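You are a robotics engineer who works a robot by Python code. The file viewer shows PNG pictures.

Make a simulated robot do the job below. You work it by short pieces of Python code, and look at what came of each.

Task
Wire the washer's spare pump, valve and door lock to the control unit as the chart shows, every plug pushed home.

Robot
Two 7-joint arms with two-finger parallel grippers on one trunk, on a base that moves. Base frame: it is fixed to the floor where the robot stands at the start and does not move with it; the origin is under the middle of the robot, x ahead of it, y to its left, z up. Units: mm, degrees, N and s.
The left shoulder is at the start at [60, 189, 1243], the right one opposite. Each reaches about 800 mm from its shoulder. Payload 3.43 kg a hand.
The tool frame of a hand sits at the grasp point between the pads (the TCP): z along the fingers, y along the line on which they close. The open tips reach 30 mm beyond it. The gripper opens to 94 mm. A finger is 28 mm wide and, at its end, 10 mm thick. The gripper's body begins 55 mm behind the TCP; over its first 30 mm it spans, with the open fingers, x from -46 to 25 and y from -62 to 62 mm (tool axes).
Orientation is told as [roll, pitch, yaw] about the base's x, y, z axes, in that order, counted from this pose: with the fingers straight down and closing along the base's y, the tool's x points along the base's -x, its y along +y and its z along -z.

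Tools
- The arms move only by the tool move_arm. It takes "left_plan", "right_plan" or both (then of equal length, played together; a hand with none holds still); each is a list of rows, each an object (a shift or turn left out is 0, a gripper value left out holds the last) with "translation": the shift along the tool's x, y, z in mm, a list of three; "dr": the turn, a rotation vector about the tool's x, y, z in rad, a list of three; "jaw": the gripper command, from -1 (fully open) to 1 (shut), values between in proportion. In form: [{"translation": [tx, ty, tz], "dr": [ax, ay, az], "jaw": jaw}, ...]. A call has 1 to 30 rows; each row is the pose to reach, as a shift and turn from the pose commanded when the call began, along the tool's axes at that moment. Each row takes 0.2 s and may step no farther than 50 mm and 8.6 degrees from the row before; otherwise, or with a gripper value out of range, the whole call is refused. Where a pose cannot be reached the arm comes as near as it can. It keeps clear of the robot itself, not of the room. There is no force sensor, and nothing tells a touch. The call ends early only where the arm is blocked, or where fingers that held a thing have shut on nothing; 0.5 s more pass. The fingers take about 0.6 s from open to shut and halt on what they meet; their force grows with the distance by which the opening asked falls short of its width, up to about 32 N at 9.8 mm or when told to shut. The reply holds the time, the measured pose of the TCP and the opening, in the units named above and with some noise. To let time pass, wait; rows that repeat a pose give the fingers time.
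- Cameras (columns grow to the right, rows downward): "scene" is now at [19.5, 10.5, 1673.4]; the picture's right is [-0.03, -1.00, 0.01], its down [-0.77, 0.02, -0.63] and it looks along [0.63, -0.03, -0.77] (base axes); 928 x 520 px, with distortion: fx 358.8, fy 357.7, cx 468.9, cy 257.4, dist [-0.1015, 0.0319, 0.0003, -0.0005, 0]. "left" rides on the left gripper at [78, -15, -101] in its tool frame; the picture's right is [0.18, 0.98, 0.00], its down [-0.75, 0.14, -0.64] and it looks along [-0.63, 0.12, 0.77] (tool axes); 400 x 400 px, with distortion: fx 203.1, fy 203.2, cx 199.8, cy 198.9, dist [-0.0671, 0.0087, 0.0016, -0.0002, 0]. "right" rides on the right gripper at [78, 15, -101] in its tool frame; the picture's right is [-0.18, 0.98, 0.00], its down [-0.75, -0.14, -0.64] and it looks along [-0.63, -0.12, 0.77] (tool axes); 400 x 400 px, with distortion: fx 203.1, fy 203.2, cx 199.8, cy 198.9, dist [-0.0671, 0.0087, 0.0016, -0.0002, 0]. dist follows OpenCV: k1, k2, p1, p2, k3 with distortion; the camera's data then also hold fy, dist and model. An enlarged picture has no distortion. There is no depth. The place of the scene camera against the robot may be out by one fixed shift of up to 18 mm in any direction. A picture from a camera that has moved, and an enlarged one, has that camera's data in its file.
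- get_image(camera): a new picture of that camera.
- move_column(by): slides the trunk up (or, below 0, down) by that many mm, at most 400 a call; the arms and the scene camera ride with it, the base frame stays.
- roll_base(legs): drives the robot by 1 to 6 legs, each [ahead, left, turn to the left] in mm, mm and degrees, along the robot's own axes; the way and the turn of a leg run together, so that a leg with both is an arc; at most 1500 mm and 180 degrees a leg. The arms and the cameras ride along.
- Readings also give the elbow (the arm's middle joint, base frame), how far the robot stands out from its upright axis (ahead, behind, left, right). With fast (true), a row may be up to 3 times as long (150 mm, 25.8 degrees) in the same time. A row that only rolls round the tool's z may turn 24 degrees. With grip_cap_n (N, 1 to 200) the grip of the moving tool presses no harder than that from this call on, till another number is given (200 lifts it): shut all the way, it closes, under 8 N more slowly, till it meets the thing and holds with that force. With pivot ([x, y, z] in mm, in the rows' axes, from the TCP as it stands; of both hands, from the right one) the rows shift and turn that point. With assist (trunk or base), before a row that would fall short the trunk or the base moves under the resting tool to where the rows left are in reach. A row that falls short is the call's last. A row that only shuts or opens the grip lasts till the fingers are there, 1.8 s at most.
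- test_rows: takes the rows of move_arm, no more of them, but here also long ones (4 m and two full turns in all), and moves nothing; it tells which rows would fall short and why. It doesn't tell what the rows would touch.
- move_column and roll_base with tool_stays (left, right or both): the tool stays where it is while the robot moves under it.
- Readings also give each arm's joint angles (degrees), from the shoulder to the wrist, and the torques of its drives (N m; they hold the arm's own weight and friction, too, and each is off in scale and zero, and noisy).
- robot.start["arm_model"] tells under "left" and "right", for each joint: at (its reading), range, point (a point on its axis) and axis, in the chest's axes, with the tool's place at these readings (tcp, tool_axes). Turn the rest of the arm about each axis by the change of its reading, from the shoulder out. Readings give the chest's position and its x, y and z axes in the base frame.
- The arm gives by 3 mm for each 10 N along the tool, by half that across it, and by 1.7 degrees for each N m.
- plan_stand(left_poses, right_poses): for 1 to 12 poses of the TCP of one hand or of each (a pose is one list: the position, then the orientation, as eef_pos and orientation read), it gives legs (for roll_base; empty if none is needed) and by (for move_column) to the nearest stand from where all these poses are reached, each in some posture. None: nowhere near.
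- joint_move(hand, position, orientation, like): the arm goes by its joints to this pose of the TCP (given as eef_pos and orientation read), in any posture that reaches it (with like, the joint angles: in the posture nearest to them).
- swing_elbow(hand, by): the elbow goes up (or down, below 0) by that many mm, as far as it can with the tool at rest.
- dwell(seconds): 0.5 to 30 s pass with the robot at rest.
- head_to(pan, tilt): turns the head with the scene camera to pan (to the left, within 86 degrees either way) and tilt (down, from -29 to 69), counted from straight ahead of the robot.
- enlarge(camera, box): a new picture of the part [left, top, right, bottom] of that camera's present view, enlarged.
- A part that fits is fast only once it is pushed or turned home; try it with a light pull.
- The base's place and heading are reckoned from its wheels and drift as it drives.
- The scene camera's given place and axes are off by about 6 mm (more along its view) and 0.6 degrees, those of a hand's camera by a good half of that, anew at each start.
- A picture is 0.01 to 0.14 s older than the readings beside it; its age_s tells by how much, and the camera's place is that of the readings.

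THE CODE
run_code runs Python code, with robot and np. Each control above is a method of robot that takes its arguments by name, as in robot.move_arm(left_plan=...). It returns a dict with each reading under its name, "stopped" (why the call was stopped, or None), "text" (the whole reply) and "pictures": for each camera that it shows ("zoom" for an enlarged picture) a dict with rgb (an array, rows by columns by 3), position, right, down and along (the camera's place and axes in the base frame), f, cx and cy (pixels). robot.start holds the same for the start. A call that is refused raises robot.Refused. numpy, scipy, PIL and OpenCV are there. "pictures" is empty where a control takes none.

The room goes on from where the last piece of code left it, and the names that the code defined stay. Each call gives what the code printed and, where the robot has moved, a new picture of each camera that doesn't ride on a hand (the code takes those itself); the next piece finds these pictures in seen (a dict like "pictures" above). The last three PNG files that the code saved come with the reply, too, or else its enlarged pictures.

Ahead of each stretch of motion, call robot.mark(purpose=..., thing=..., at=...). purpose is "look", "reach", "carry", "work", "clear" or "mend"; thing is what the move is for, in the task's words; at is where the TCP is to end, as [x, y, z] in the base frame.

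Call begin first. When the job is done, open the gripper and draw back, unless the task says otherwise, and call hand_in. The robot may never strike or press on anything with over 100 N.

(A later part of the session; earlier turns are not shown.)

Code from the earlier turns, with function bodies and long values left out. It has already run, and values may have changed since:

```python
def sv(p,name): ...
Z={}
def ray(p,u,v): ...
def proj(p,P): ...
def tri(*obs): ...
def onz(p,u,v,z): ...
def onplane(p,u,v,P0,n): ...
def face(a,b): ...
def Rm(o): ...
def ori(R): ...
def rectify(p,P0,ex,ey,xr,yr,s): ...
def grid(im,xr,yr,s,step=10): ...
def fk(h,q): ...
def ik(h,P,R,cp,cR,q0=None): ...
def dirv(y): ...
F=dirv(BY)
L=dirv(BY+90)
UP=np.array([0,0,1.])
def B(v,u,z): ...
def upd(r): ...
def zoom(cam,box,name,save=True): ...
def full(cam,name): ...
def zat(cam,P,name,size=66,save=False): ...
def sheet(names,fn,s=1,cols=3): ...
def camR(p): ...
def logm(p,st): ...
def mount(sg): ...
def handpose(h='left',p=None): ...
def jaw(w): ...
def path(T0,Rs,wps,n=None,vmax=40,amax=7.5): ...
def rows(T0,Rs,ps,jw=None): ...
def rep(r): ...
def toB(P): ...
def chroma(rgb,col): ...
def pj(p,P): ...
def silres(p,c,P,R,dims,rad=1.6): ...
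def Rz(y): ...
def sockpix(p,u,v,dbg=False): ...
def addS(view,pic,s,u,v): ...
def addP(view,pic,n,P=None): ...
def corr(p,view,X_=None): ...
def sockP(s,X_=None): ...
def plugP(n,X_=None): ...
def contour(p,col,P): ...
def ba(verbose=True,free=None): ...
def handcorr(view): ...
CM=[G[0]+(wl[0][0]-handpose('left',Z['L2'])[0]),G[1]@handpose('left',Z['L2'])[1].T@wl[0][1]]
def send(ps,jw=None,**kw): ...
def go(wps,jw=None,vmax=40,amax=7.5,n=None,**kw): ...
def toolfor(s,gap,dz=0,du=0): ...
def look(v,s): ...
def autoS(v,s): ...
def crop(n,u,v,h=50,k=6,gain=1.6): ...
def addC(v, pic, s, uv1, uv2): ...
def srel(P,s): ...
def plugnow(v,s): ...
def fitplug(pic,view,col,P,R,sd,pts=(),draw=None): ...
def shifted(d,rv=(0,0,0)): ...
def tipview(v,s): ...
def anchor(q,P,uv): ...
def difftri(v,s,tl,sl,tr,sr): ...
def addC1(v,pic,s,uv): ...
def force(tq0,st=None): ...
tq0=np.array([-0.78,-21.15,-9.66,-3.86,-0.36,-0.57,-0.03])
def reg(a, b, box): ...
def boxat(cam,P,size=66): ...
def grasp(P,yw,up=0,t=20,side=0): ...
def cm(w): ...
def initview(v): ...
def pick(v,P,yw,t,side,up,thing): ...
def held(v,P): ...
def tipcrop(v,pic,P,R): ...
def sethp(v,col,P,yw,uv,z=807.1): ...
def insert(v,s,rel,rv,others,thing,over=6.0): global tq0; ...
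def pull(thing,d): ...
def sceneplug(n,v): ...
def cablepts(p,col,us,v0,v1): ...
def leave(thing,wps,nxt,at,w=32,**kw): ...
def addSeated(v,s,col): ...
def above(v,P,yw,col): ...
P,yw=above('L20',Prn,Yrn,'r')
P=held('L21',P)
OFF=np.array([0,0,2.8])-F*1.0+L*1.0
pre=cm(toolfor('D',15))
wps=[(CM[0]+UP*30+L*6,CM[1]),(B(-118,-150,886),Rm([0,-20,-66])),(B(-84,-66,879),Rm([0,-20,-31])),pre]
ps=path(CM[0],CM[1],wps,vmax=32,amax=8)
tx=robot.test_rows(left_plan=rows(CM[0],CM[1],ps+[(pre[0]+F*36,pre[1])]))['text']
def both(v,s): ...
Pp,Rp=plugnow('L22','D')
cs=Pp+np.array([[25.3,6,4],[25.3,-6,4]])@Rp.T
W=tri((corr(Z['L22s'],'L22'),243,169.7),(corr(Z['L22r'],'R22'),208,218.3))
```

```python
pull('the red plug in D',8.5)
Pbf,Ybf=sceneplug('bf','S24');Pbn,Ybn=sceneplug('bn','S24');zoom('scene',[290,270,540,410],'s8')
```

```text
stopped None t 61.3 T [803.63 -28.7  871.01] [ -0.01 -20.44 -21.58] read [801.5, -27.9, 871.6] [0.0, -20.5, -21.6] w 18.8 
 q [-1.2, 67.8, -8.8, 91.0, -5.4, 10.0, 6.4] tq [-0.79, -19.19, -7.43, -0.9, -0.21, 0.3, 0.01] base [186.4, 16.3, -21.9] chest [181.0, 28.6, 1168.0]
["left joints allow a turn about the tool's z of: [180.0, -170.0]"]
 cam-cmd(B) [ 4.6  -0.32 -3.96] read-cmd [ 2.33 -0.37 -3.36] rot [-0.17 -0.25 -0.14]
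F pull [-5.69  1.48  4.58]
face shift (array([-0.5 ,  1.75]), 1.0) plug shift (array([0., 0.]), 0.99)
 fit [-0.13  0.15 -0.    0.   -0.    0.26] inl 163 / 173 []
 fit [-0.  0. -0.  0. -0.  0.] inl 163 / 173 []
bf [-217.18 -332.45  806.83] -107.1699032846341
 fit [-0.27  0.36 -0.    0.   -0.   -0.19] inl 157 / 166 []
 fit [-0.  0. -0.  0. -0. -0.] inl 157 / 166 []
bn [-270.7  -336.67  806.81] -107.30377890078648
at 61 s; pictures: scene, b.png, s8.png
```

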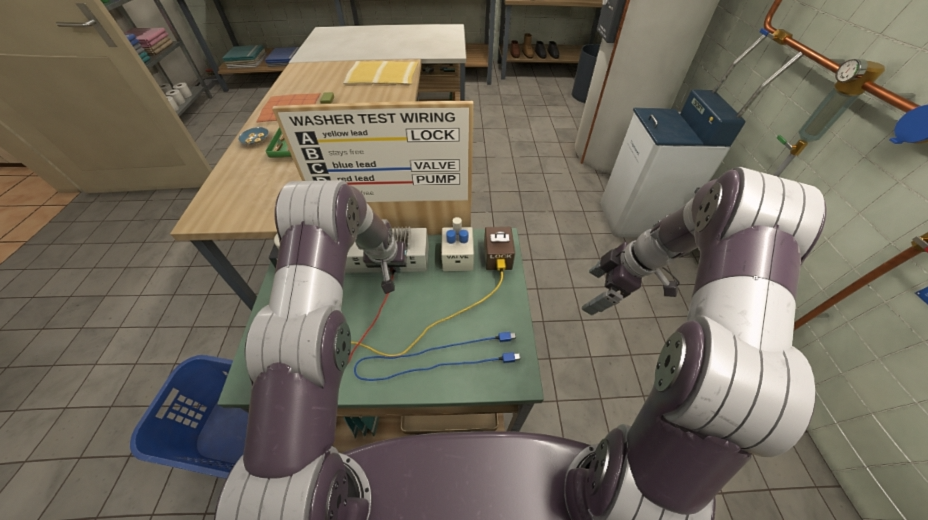

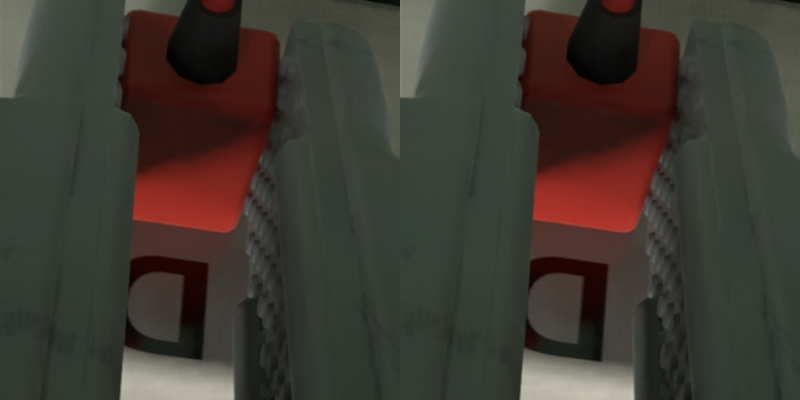

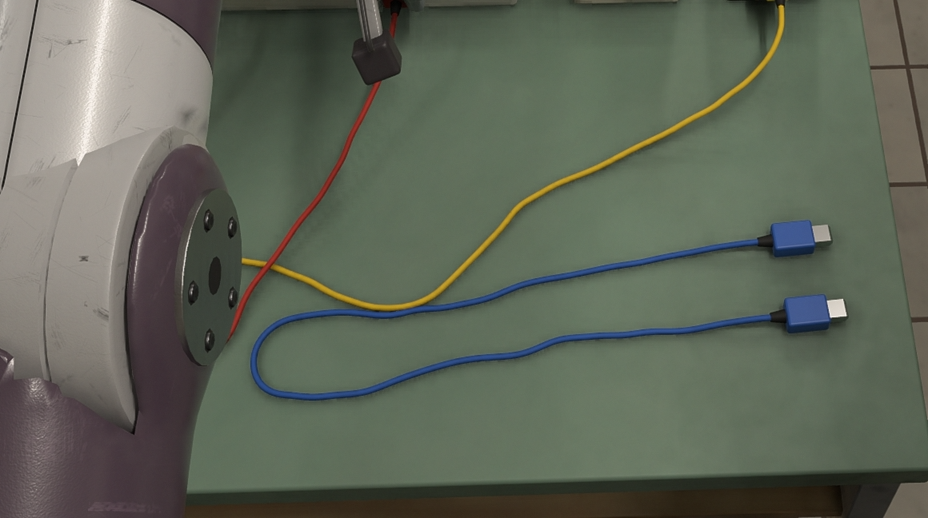

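```python
g=cm(grasp(Pbf,Ybf,36,20,0))
leave('red plug in D',[(B(-85,-110,906),Rm([0,-20,-50])),(B(-180,-270,888),Rm([0,-20,-98])),g],'blue lead',grasp(Pbf,Ybf)[0])
P,yw=above('L25',Pbf,Ybf,'b')
```

```text
14 every row is in reach
stopped None t 62.7 T [799.93 -27.68 872.33] [ -0.05 -20.09 -21.56] read [800.1, -26.3, 871.8] [-0.1, -20.0, -21.6] w 31.9 
 q [-1.2, 67.6, -8.7, 91.3, -4.9, 10.2, 6.0] tq [-1.44, -18.98, -8.46, -2.59, -0.2, -0.58, -0.06] base [186.1, 16.3, -21.9] chest [180.4, 30.4, 1167.0]
["left joints allow a turn about the tool's z of: [180.0, -170.0]"]
 cam-cmd(B) [ 0.79 -0.76 -2.63] read-cmd [ 0.43  0.59 -3.16] rot [-0.2   0.1  -0.14]
stopped None t 66.6 T [ 538.32 -209.08  870.08] [   0.12  -20.04 -107.38] read [539.1, -208.4, 870.9] [0.1, -20.0, -107.3] w 31.9 
 q [-29.9, 50.3, 16.3, 92.6, 59.8, 18.7, -112.4] tq [-0.71, -16.45, -7.97, -1.61, -0.11, -0.07, -0.06] base [186.2, 16.3, -21.9] chest [179.0, 28.1, 1167.5]
["left joints allow a turn about the tool's z of: [50.0, -290.0]"]
 cam-cmd(B) [ 0.34 -0.72 -3.16] read-cmd [ 0.8   0.2  -2.34] rot [-0.04 -0.11 -0.17]
 fit [ 0.67 -0.43 -0.06  0.    0.01 -0.32] inl 146 / 147 []
 fit [ 0.02  0.   -0.01  0.    0.01 -0.  ] inl 146 / 147 []
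[-217.55 -333.17  806.76] -107.4944655276587 [ 15.5    0.02 -63.43] [ 0.57 -0.27 -3.05]
at 67 s; pictures: scene, a.png, b.png
```

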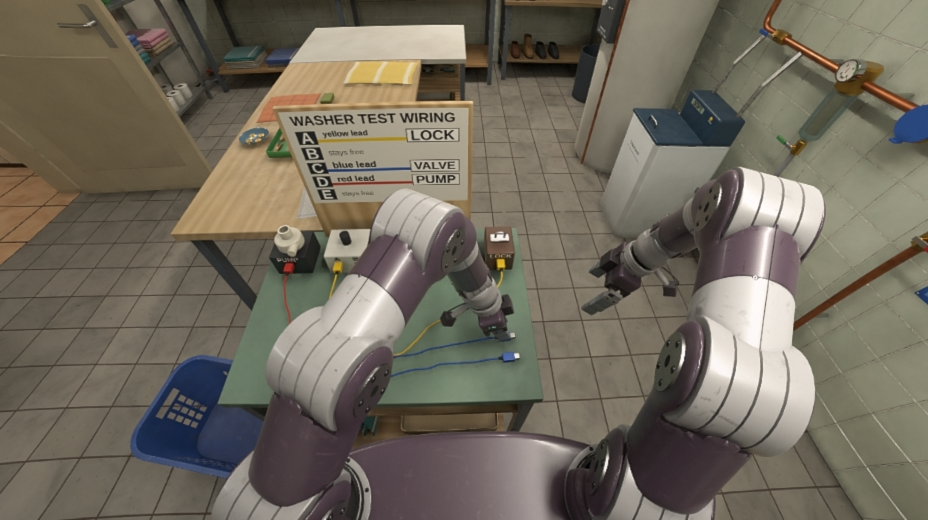

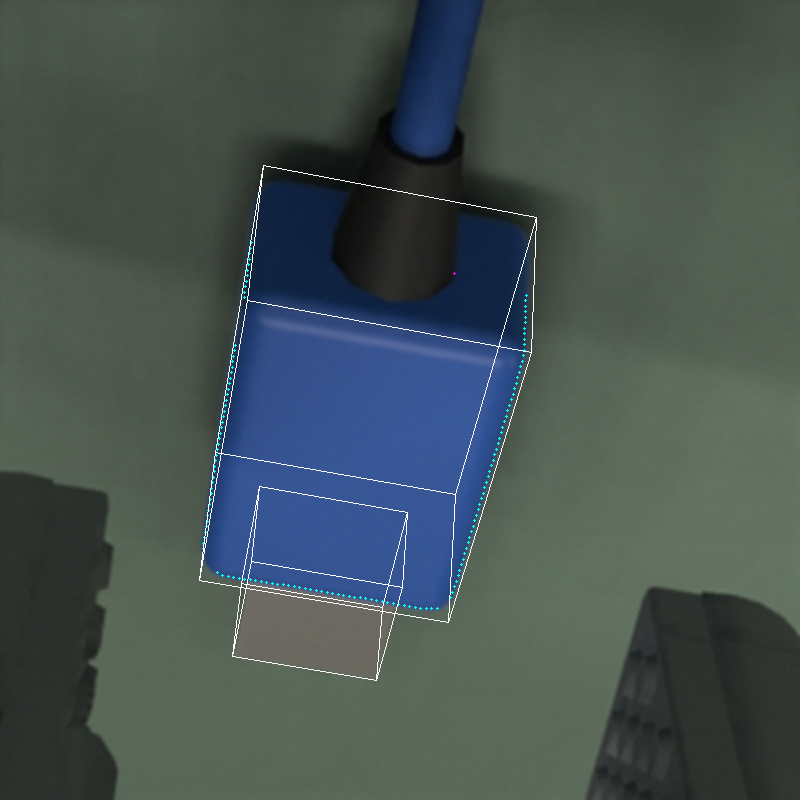

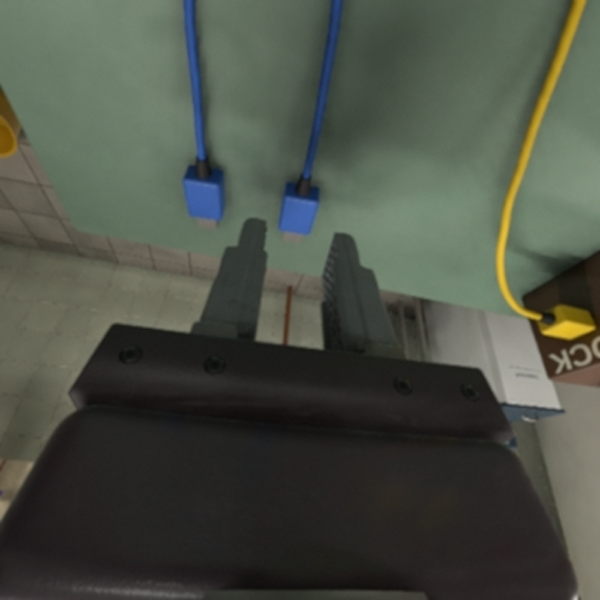

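```python
zat('left',sockP('LOCK')-F*14,'t2');sheet(['t2'],'c.png',1.5)
pick('L25',P,yw,20,0,-0.9,'blue lead');P=held('L26',P);sheet([tipcrop('L26','L26p',P,Rz(yw))],'b.png')
```

```text
stopped None t 69.7 T [ 538.17 -212.07  833.47] [   0.07  -20.1  -107.19] read [538.0, -210.8, 834.7] [0.1, -20.1, -107.1] w 18.9 
 q [-30.2, 54.2, 20.8, 86.4, 66.3, 17.8, -118.8] tq [-0.79, -16.83, -7.62, -1.98, -0.03, 0.05, -0.12] base [186.2, 16.3, -21.9] chest [179.0, 28.0, 1167.5]
["left joints allow a turn about the tool's z of: [90.0, -300.0]"]
 cam-cmd(B) [ 1.18 -2.11 -3.05] read-cmd [ 0.54 -0.99 -1.82] rot [-0.13 -0.19  0.16]
at 70 s; pictures: scene, c.png, a.png, b.png
```

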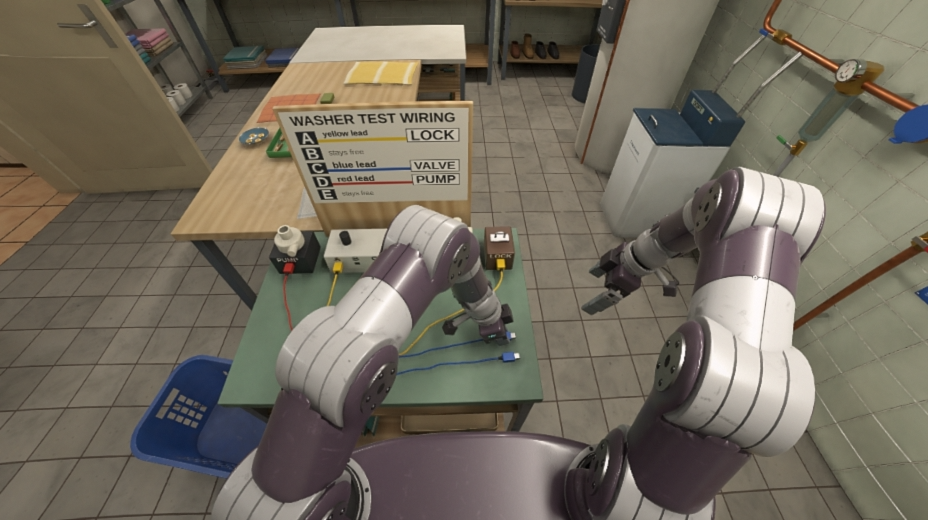

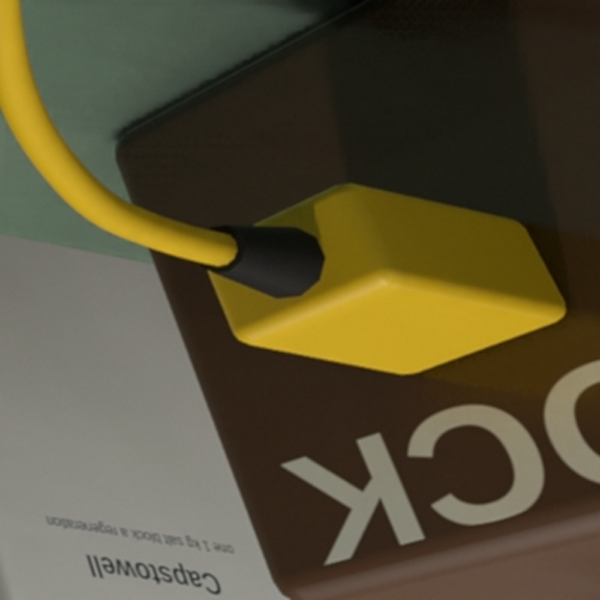

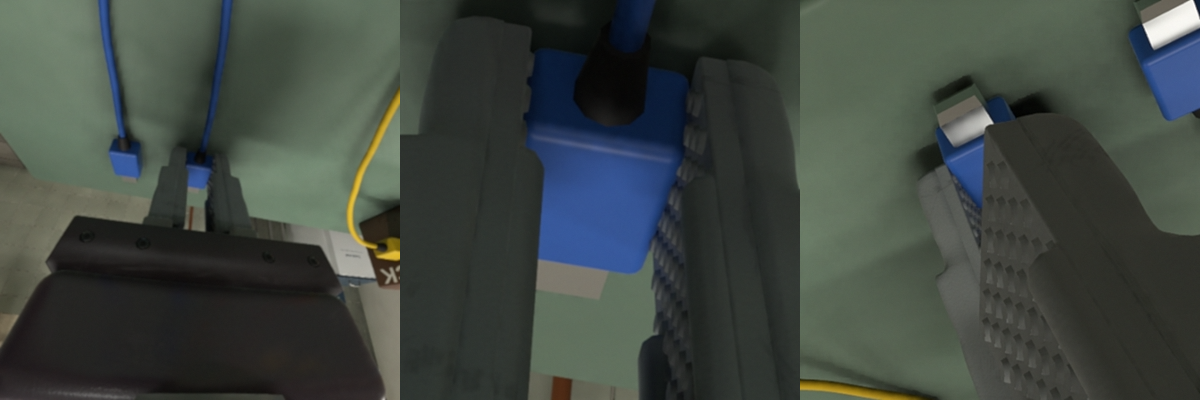

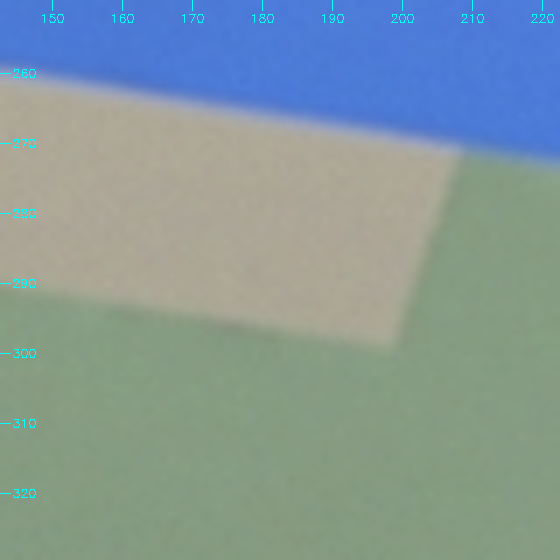

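```python
sethp('L26','b',P,yw,(198.8,299.5),z=806.8)
pre=cm(toolfor('C',15));print(toB(pre[0]),ori(pre[1]))
wps=[(CM[0]+UP*32+L*6+F*6,CM[1]),(B(-125,-190,898),Rm([0,-20,-72])),(B(-80,-22,898),Rm([0,-20,-30])),pre]
ps=path(CM[0],CM[1],wps,vmax=32,amax=8);tx=robot.test_rows(left_plan=rows(CM[0],CM[1],ps+[(pre[0]+F*36,pre[1])]))['text'];print(len(ps),tx)
assert 'every row' in tx
robot.mark(purpose='carry',thing='blue lead to socket C',at=(pre[0]-OFF).tolist())
send(ps);look('L27','C');initview('L27');both('L27','C')
```

```text
fit [ 1.2  -0.17  0.3   0.11  0.01 -0.86] inl 44 / 84 [0.34 0.01]
HP [-3.9   0.1  29.84] [ 13.92   0.29 -26.68] [ 0.11  0.02 -0.86]
[-69.81  -0.85 874.16] [ -0.05 -20.11 -20.73]
15 every row is in reach
stopped None t 73.1 T [794.86  29.02 871.74] [ -0.64 -20.65 -20.79] read [795.8, 27.9, 872.9] [-0.7, -20.6, -20.8] w 18.9 
 q [5.3, 64.1, -6.8, 98.0, 21.1, 4.9, -25.2] tq [-1.53, -18.51, -8.16, -2.05, -0.23, -0.56, -0.04] base [186.2, 16.3, -21.9] chest [179.3, 28.3, 1168.8]
["left joints allow a turn about the tool's z of: [150.0, -200.0]"]
 cam-cmd(B) [-0.55 -0.49 -2.42] read-cmd [ 0.74 -1.17 -1.26] rot [-0.55 -0.55 -0.27]
at 73 s; pictures: scene, a.png, b.png
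```

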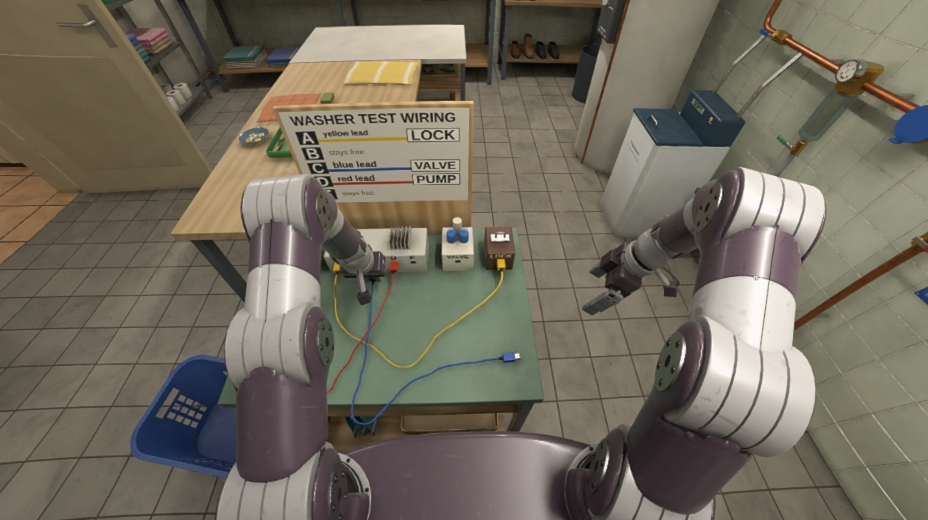

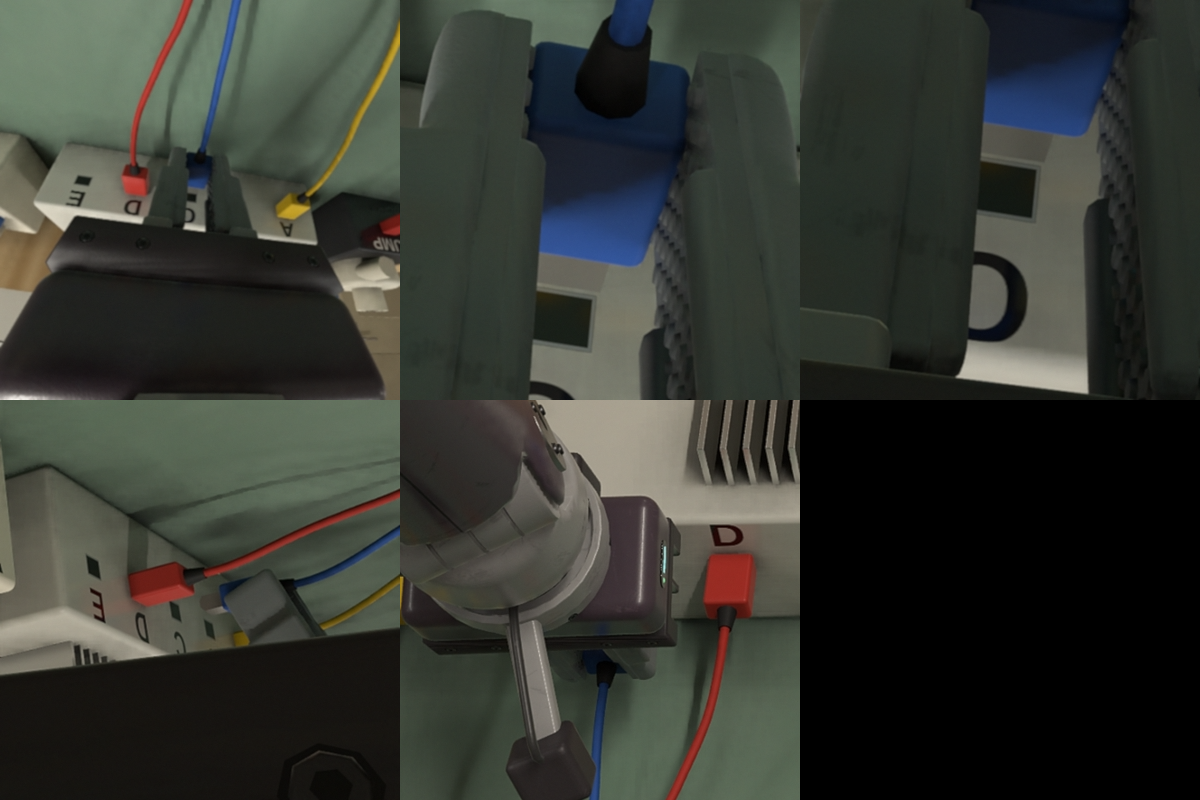

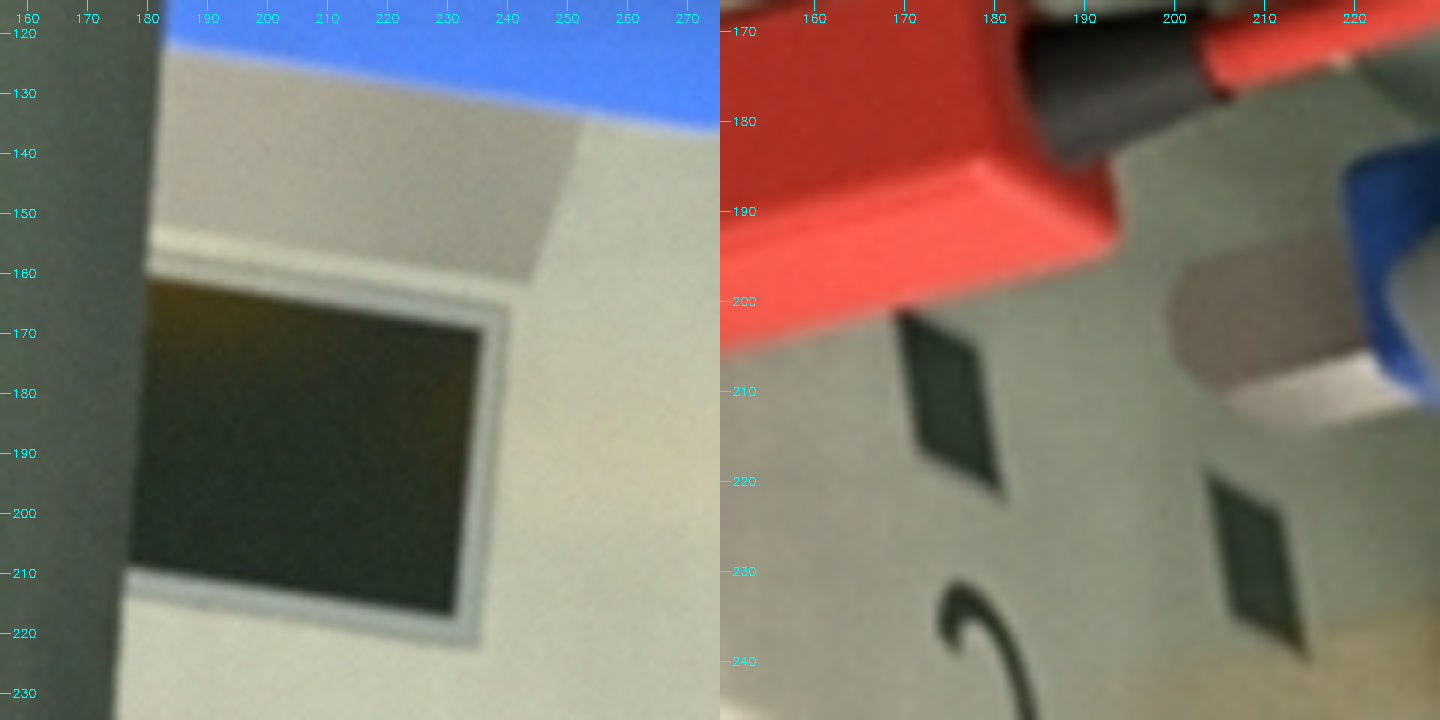

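```python
addC('L27','L27s','C',(236,169.7),(231,217.7));autoS('L27','E');addSeated('L27','A','y');addS('R27','L27r','B',209,229);addS('R27','L27r','E',94,166)
ba(['vL27','vR27'],lambda k:k in('vL27','vR27'));Pp,Rp=plugnow('L27','C')
cs=Pp+np.array([[25.3,6,4],[25.3,-6,4],[25.3,-6,-4]])@Rp.T;print(pj(corr(Z['L27s'],'L27'),cs)[0],pj(corr(Z['L27r'],'R27'),cs)[0])
W=tri((corr(Z['L27s'],'L27'),243.8,162),(corr(Z['L27r'],'R27'),212.7,214.7));print('tip',srel(W[0],'C')-[-1.7,6,4],W[1])
```

```text
pred 210.5 191.2 L27 L27E E [213.82 192.54] 3979
R27 L27r B [209.09 229.13] 113
R27 L27r E [ 92.91 166.81] 167
{'L27Cc': 1.5}
vL27 [-0.77  0.18 -0.24  0.03  0.04 -0.13] +- [0.26 0.24 0.11 0.07 0.06 0.03]
vR27 [-0.51  0.18 -0.05 -0.02 -0.03  0.01] +- [0.58 0.58 0.78 0.05 0.05 0.08]
L27 tip rel [-16.32  -0.61   1.04] rpy [-0.65 -0.53 -0.17] true-cmd [-0.57 -1.19 -2.13]
[[244.44 163.11]
 [162.96 150.54]
 [168.35 104.95]] [[210.98 214.43]
 [202.65 209.93]
 [199.9  195.44]]
tip [-17.35  -0.8    1.4 ] [0.0, 0.0]
at 73 s; pictures: 503_zoom.png, 505_zoom.png
```

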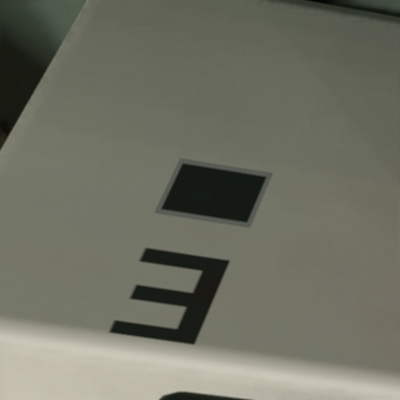

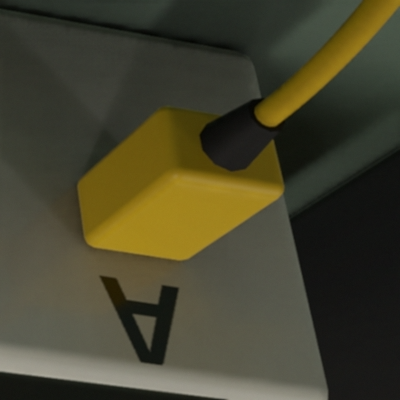

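```python
ok=insert('L28','C',(-16.5,-0.4,0.7),[0,0,0],['E'],'blue lead plug into socket C',over=6.5)
```

```text
stopped None t 74.4 T [814.63  21.39 870.48] [ -0.29 -20.25 -21.  ] read [813.5, 20.8, 870.7] [-0.3, -20.2, -21.0] w 18.9 
 q [5.0, 67.6, -8.9, 92.2, 8.1, 9.5, -12.1] tq [-1.03, -19.03, -9.74, -4.07, -0.24, -1.14, -0.04] base [186.1, 16.3, -21.9] chest [178.8, 28.2, 1168.8]
["left joints allow a turn about the tool's z of: [160.0, -190.0]"]
 cam-cmd(B) [ 0.14 -0.69 -2.99] read-cmd [-0.69 -1.66 -2.76] rot [-0.22 -0.15 -0.35]
F mouth [2.84 0.89 0.81]
stopped None t 75.6 T [824.35  16.88 871.59] [  0.21 -19.4  -21.  ] read [822.5, 18.0, 872.5] [0.1, -19.5, -20.9] w 18.9 
 q [4.7, 69.7, -9.8, 88.0, 3.5, 13.2, -7.3] tq [-0.99, -22.54, -13.86, -9.06, 0.02, -3.34, 0.01] base [186.0, 16.4, -21.9] chest [177.5, 29.4, 1167.3]
["left joints allow a turn about the tool's z of: [160.0, -180.0]"]
 cam-cmd(B) [-4.66 -1.32 -1.87] read-cmd [-6.79 -0.98 -0.96] rot [ 0.23  0.71 -0.19]
F home [12.82  1.21  2.01]
 pred 214.4 202.0 L28 L28E E [213.35 202.44] 4961
{}
vL28 [ 0.46 -0.44 -0.91  0.    0.01  0.  ] +- [0.39 0.26 0.51 0.08 0.07 0.08]
L28 tip rel [13.93  0.37 -0.21] rpy [ 0.24  0.72 -0.18] true-cmd [-5.74 -1.01 -1.81]
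at 76 s; pictures: scene, a.png
```

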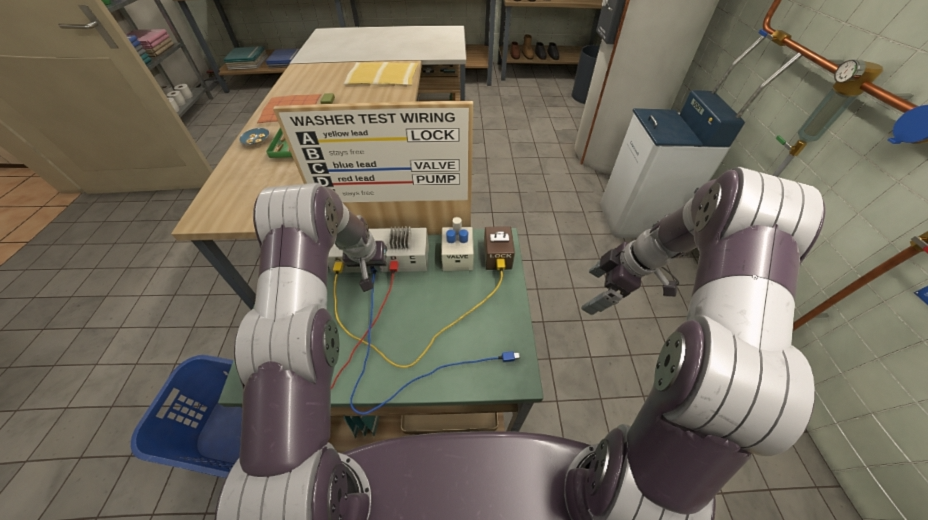

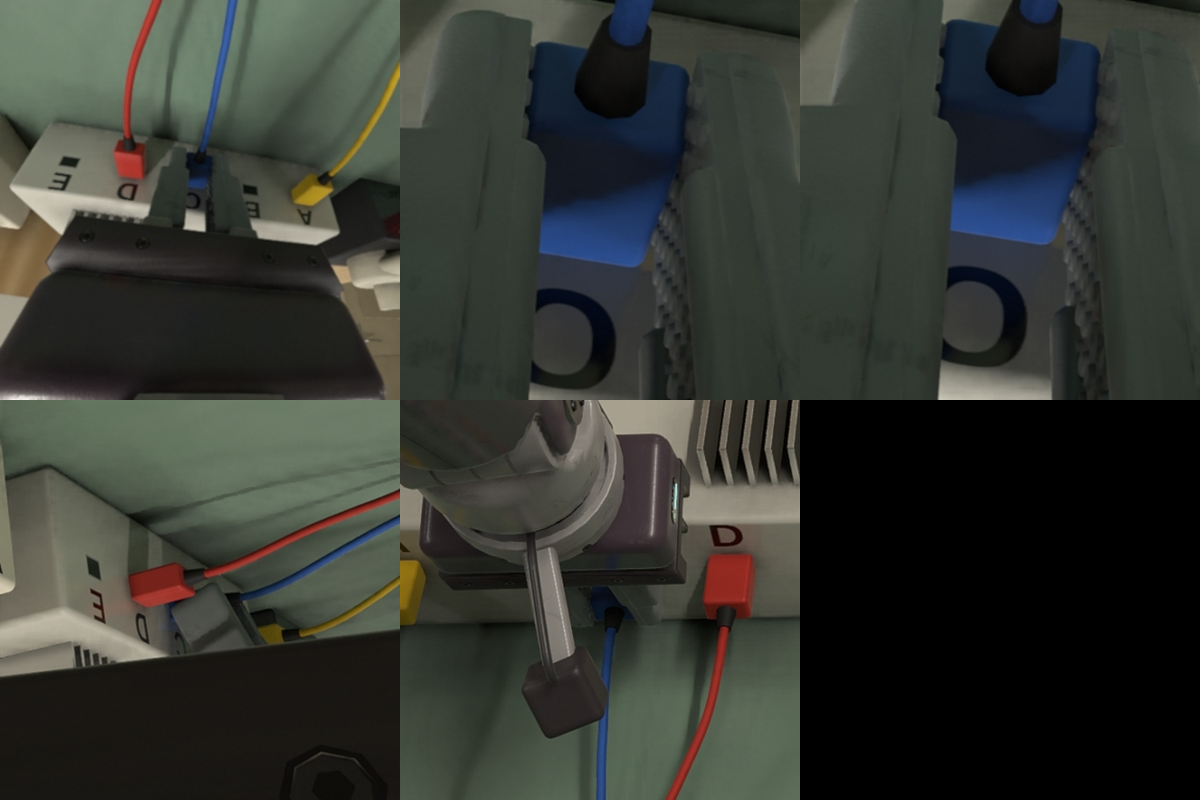

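```python
pull('the blue plug in C',9.2);sheet(['k1','k2'],'c.png')
sh=reg(Z['k1'],Z['k2'],(135,275,225,375))[0];assert abs(sh[1])<3.5 and force(tq0)[0]<-2.5
Pbn,Ybn=sceneplug('bn','S29')
g=cm(grasp(Pbn,Ybn,36,20,0))
leave('blue plug in C',[(B(-80,-55,910),Rm([0,-20,-45])),(B(-220,-270,890),Rm([0,-20,-98])),g],'blue lead, other plug',grasp(Pbn,Ybn)[0])
P,yw=above('L30',Pbn,Ybn,'b')
```

```text
stopped None t 76.5 T [823.62  17.48 871.49] [ -0.05 -20.39 -20.97] read [822.6, 18.4, 870.4] [-0.1, -20.4, -20.9] w 18.9 
 q [4.8, 68.5, -9.2, 90.0, 5.3, 10.7, -9.1] tq [-0.81, -18.72, -7.3, -1.22, -0.24, -0.13, 0.03] base [186.4, 16.3, -21.9] chest [180.2, 27.5, 1169.1]
["left joints allow a turn about the tool's z of: [160.0, -180.0]"]
 cam-cmd(B) [ 3.64 -0.98 -1.97] read-cmd [ 2.35 -0.51 -3.06] rot [ 0.   -0.28 -0.24]
F pull [-2.61  1.04  1.  ]
face shift (array([-0.5,  2. ]), 1.0) plug shift (array([0., 0.]), 1.0)
 fit [-0.17  0.2  -0.    0.   -0.   -0.29] inl 143 / 153 []
 fit [-0.  0. -0.  0. -0. -0.] inl 143 / 153 []
bn [-270.85 -336.78  806.81] -107.40938106056169
15 every row is in reach
stopped None t 77.0 T [820.12  19.43 870.61] [ -0.08 -20.03 -20.94] read [821.4, 20.2, 872.2] [-0.1, -20.0, -20.9] w 32.1 
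 q [4.9, 68.5, -9.2, 90.1, 5.6, 11.1, -9.4] tq [-1.3, -18.48, -8.61, -2.9, -0.23, -0.52, -0.05] base [186.2, 16.3, -21.9] chest [179.7, 27.9, 1166.2]
["left joints allow a turn about the tool's z of: [160.0, -180.0]"]
 cam-cmd(B) [-0.33 -0.49 -2.85] read-cmd [ 0.56  0.7  -1.26] rot [-0.04  0.08 -0.23]
stopped None t 80.5 T [ 487.35 -194.12  869.86] [   0.31  -20.37 -107.42] read [487.6, -193.2, 870.6] [0.3, -20.2, -107.5] w 32.1 
 q [-34.6, 39.3, 31.0, 94.5, 80.7, 15.4, -129.6] tq [-0.86, -15.05, -7.29, -1.35, -0.16, 0.06, -0.08] base [186.2, 16.3, -21.9] chest [177.9, 27.8, 1169.1]
["left joints allow a turn about the tool's z of: [90.0, -320.0]"]
 cam-cmd(B) [ 1.09 -1.63 -3.37] read-cmd [ 0.97 -0.68 -2.63] rot [-0.35 -0.32  0.09]
 fit [ 1.5  -0.08 -0.21  0.01  0.01  0.02] inl 142 / 144 []
 fit [ 0.07  0.01 -0.06  0.01  0.01 -0.01] inl 142 / 143 []
[-270.8  -338.35  806.55] -107.39994976318016 [ 15.46  -0.11 -63.37] [ 1.02 -1.16 -3.3 ]
at 81 s; pictures: scene, c.png, a.png, b.png
```

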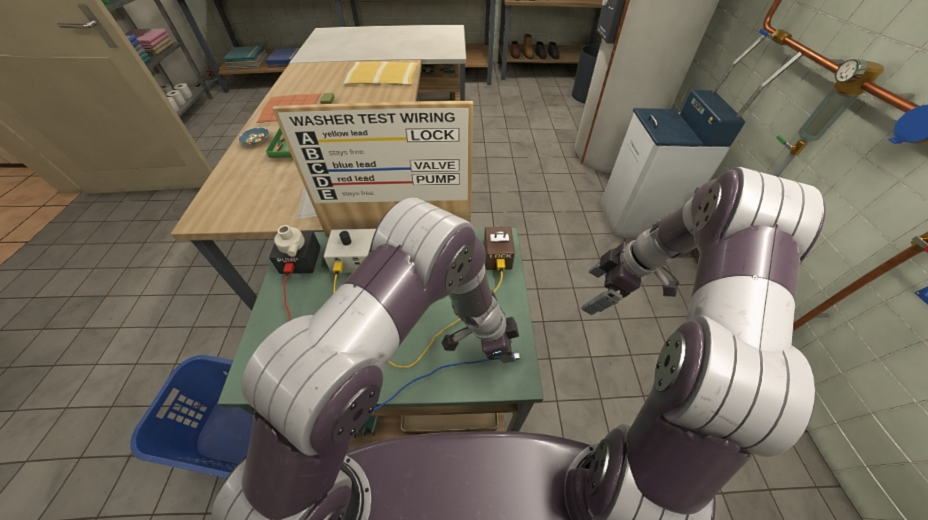

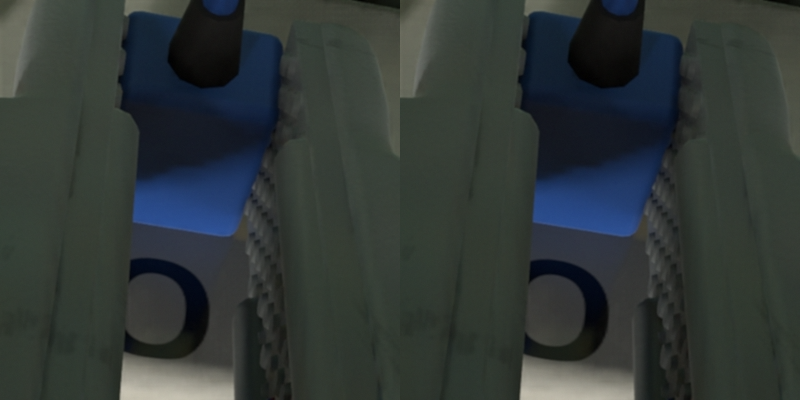

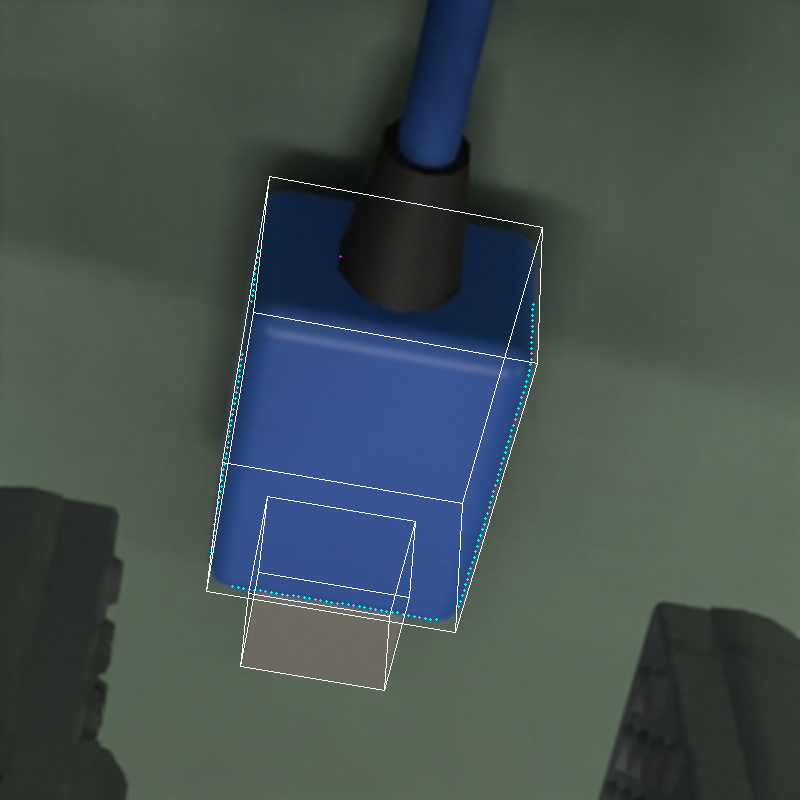

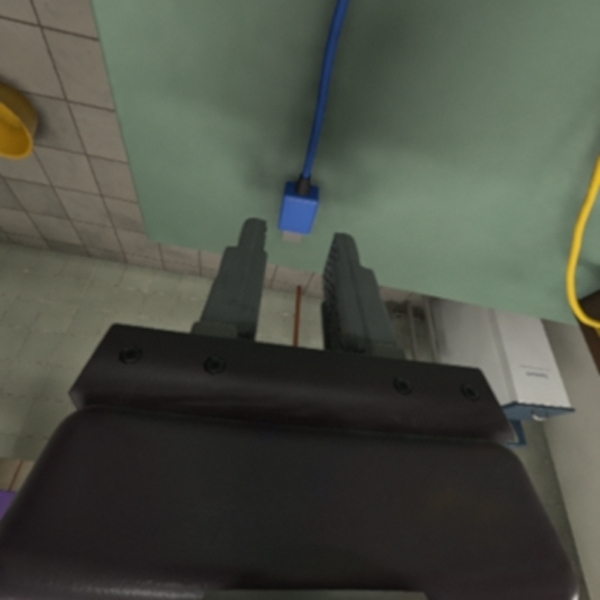

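```python
pick('L30',P,yw,20,0,-0.5,'blue lead, other plug');P=held('L31',P);sheet([tipcrop('L31','L31p',P,Rz(yw))],'b.png')
```

```text
stopped None t 82.4 T [ 486.   -194.45  832.03] [  -0.46  -19.82 -107.12] read [486.6, -195.7, 834.6] [-0.5, -19.8, -107.1] w 18.9 
 q [-34.9, 43.3, 35.8, 87.2, 84.1, 15.4, -132.8] tq [-1.27, -15.72, -7.58, -1.19, -0.11, -0.02, -0.08] base [186.2, 16.3, -21.9] chest [177.8, 27.8, 1169.1]
["left joints allow a turn about the tool's z of: [90.0, -330.0]"]
 cam-cmd(B) [-0.07 -1.03 -4.93] read-cmd [ 0.96 -1.96 -2.36] rot [-0.21  0.13  0.22]
at 82 s; pictures: scene, a.png, b.png
```

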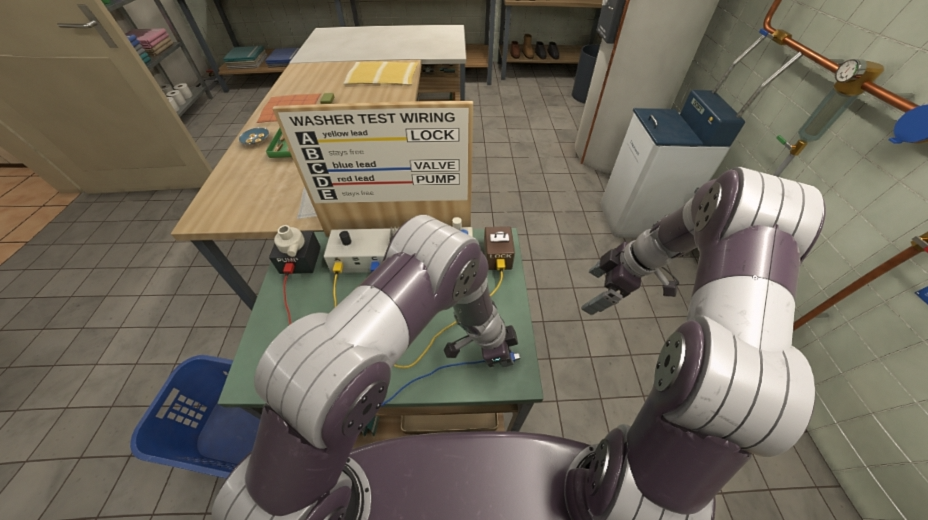

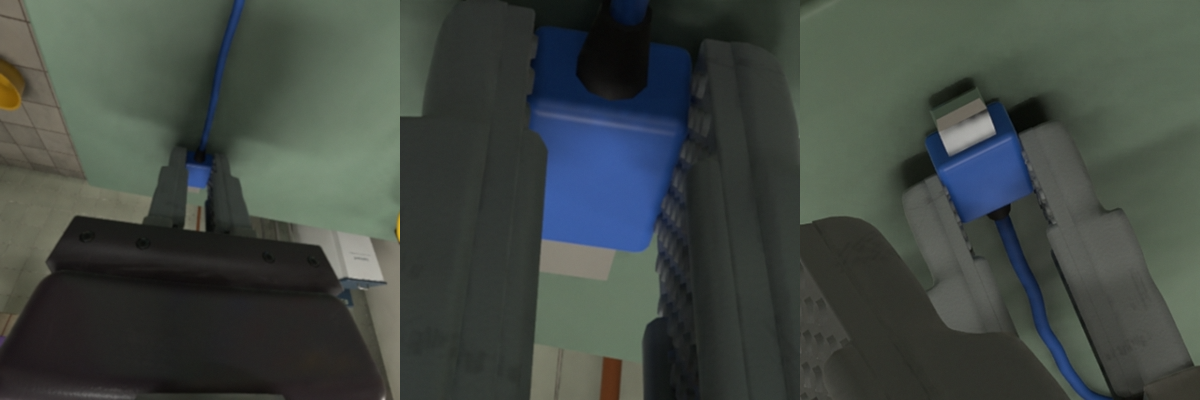

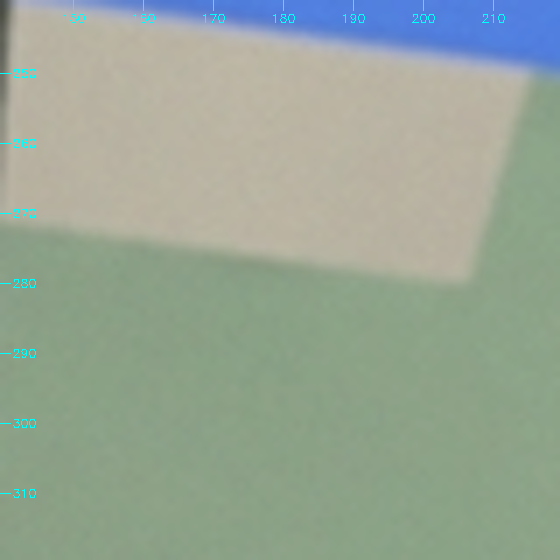

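```python
sethp('L31','b',P,yw,(206.3,280.2),z=806.4)
pre=cm(toolfor('VALVE',15));print(toB(pre[0]),ori(pre[1]))
wps=[(CM[0]+UP*32+L*4+F*8,CM[1]),(B(-170,-275,892),Rm([0,-20,-68])),(B(-92,-228,884),Rm([0,-20,-30])),pre]
ps=path(CM[0],CM[1],wps,vmax=32,amax=8);tx=robot.test_rows(left_plan=rows(CM[0],CM[1],ps+[(pre[0]+F*36,pre[1])]))['text'];print(len(ps),tx)
assert 'every row' in tx
robot.mark(purpose='carry',thing='blue lead to VALVE',at=(pre[0]-OFF).tolist())
send(ps);look('L32','VALVE');initview('L32');both('L32','VALVE')
```

```text
fit [-0.9   0.69 -0.05 -0.07 -0.13 -0.41] inl 39 / 75 [ 0.54 -0.57]
HP [-3.03  0.23 29.44] [ 12.77   0.11 -26.69] [-0.07 -0.13 -0.41]
[ -67.27 -220.5   874.19] [ -0.39 -19.69 -21.25]
14 every row is in reach
stopped None t 85.7 T [ 715.78 -175.87  872.3 ] [ -0.42 -19.91 -21.2 ] read [715.0, -176.4, 871.7] [-0.4, -19.8, -21.3] w 18.8 
 q [-22.0, 67.9, -5.9, 85.8, -28.0, 15.9, 48.2] tq [-1.5, -19.6, -8.81, -2.93, -0.18, -0.56, -0.11] base [186.2, 16.3, -21.9] chest [180.1, 28.5, 1168.7]
["left joints allow a turn about the tool's z of: [220.0, -120.0]"]
 cam-cmd(B) [ 0.34 -0.42 -1.89] read-cmd [-0.18 -1.21 -2.49] rot [-0.03 -0.22  0.03]
at 86 s; pictures: scene, a.png, b.png
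```

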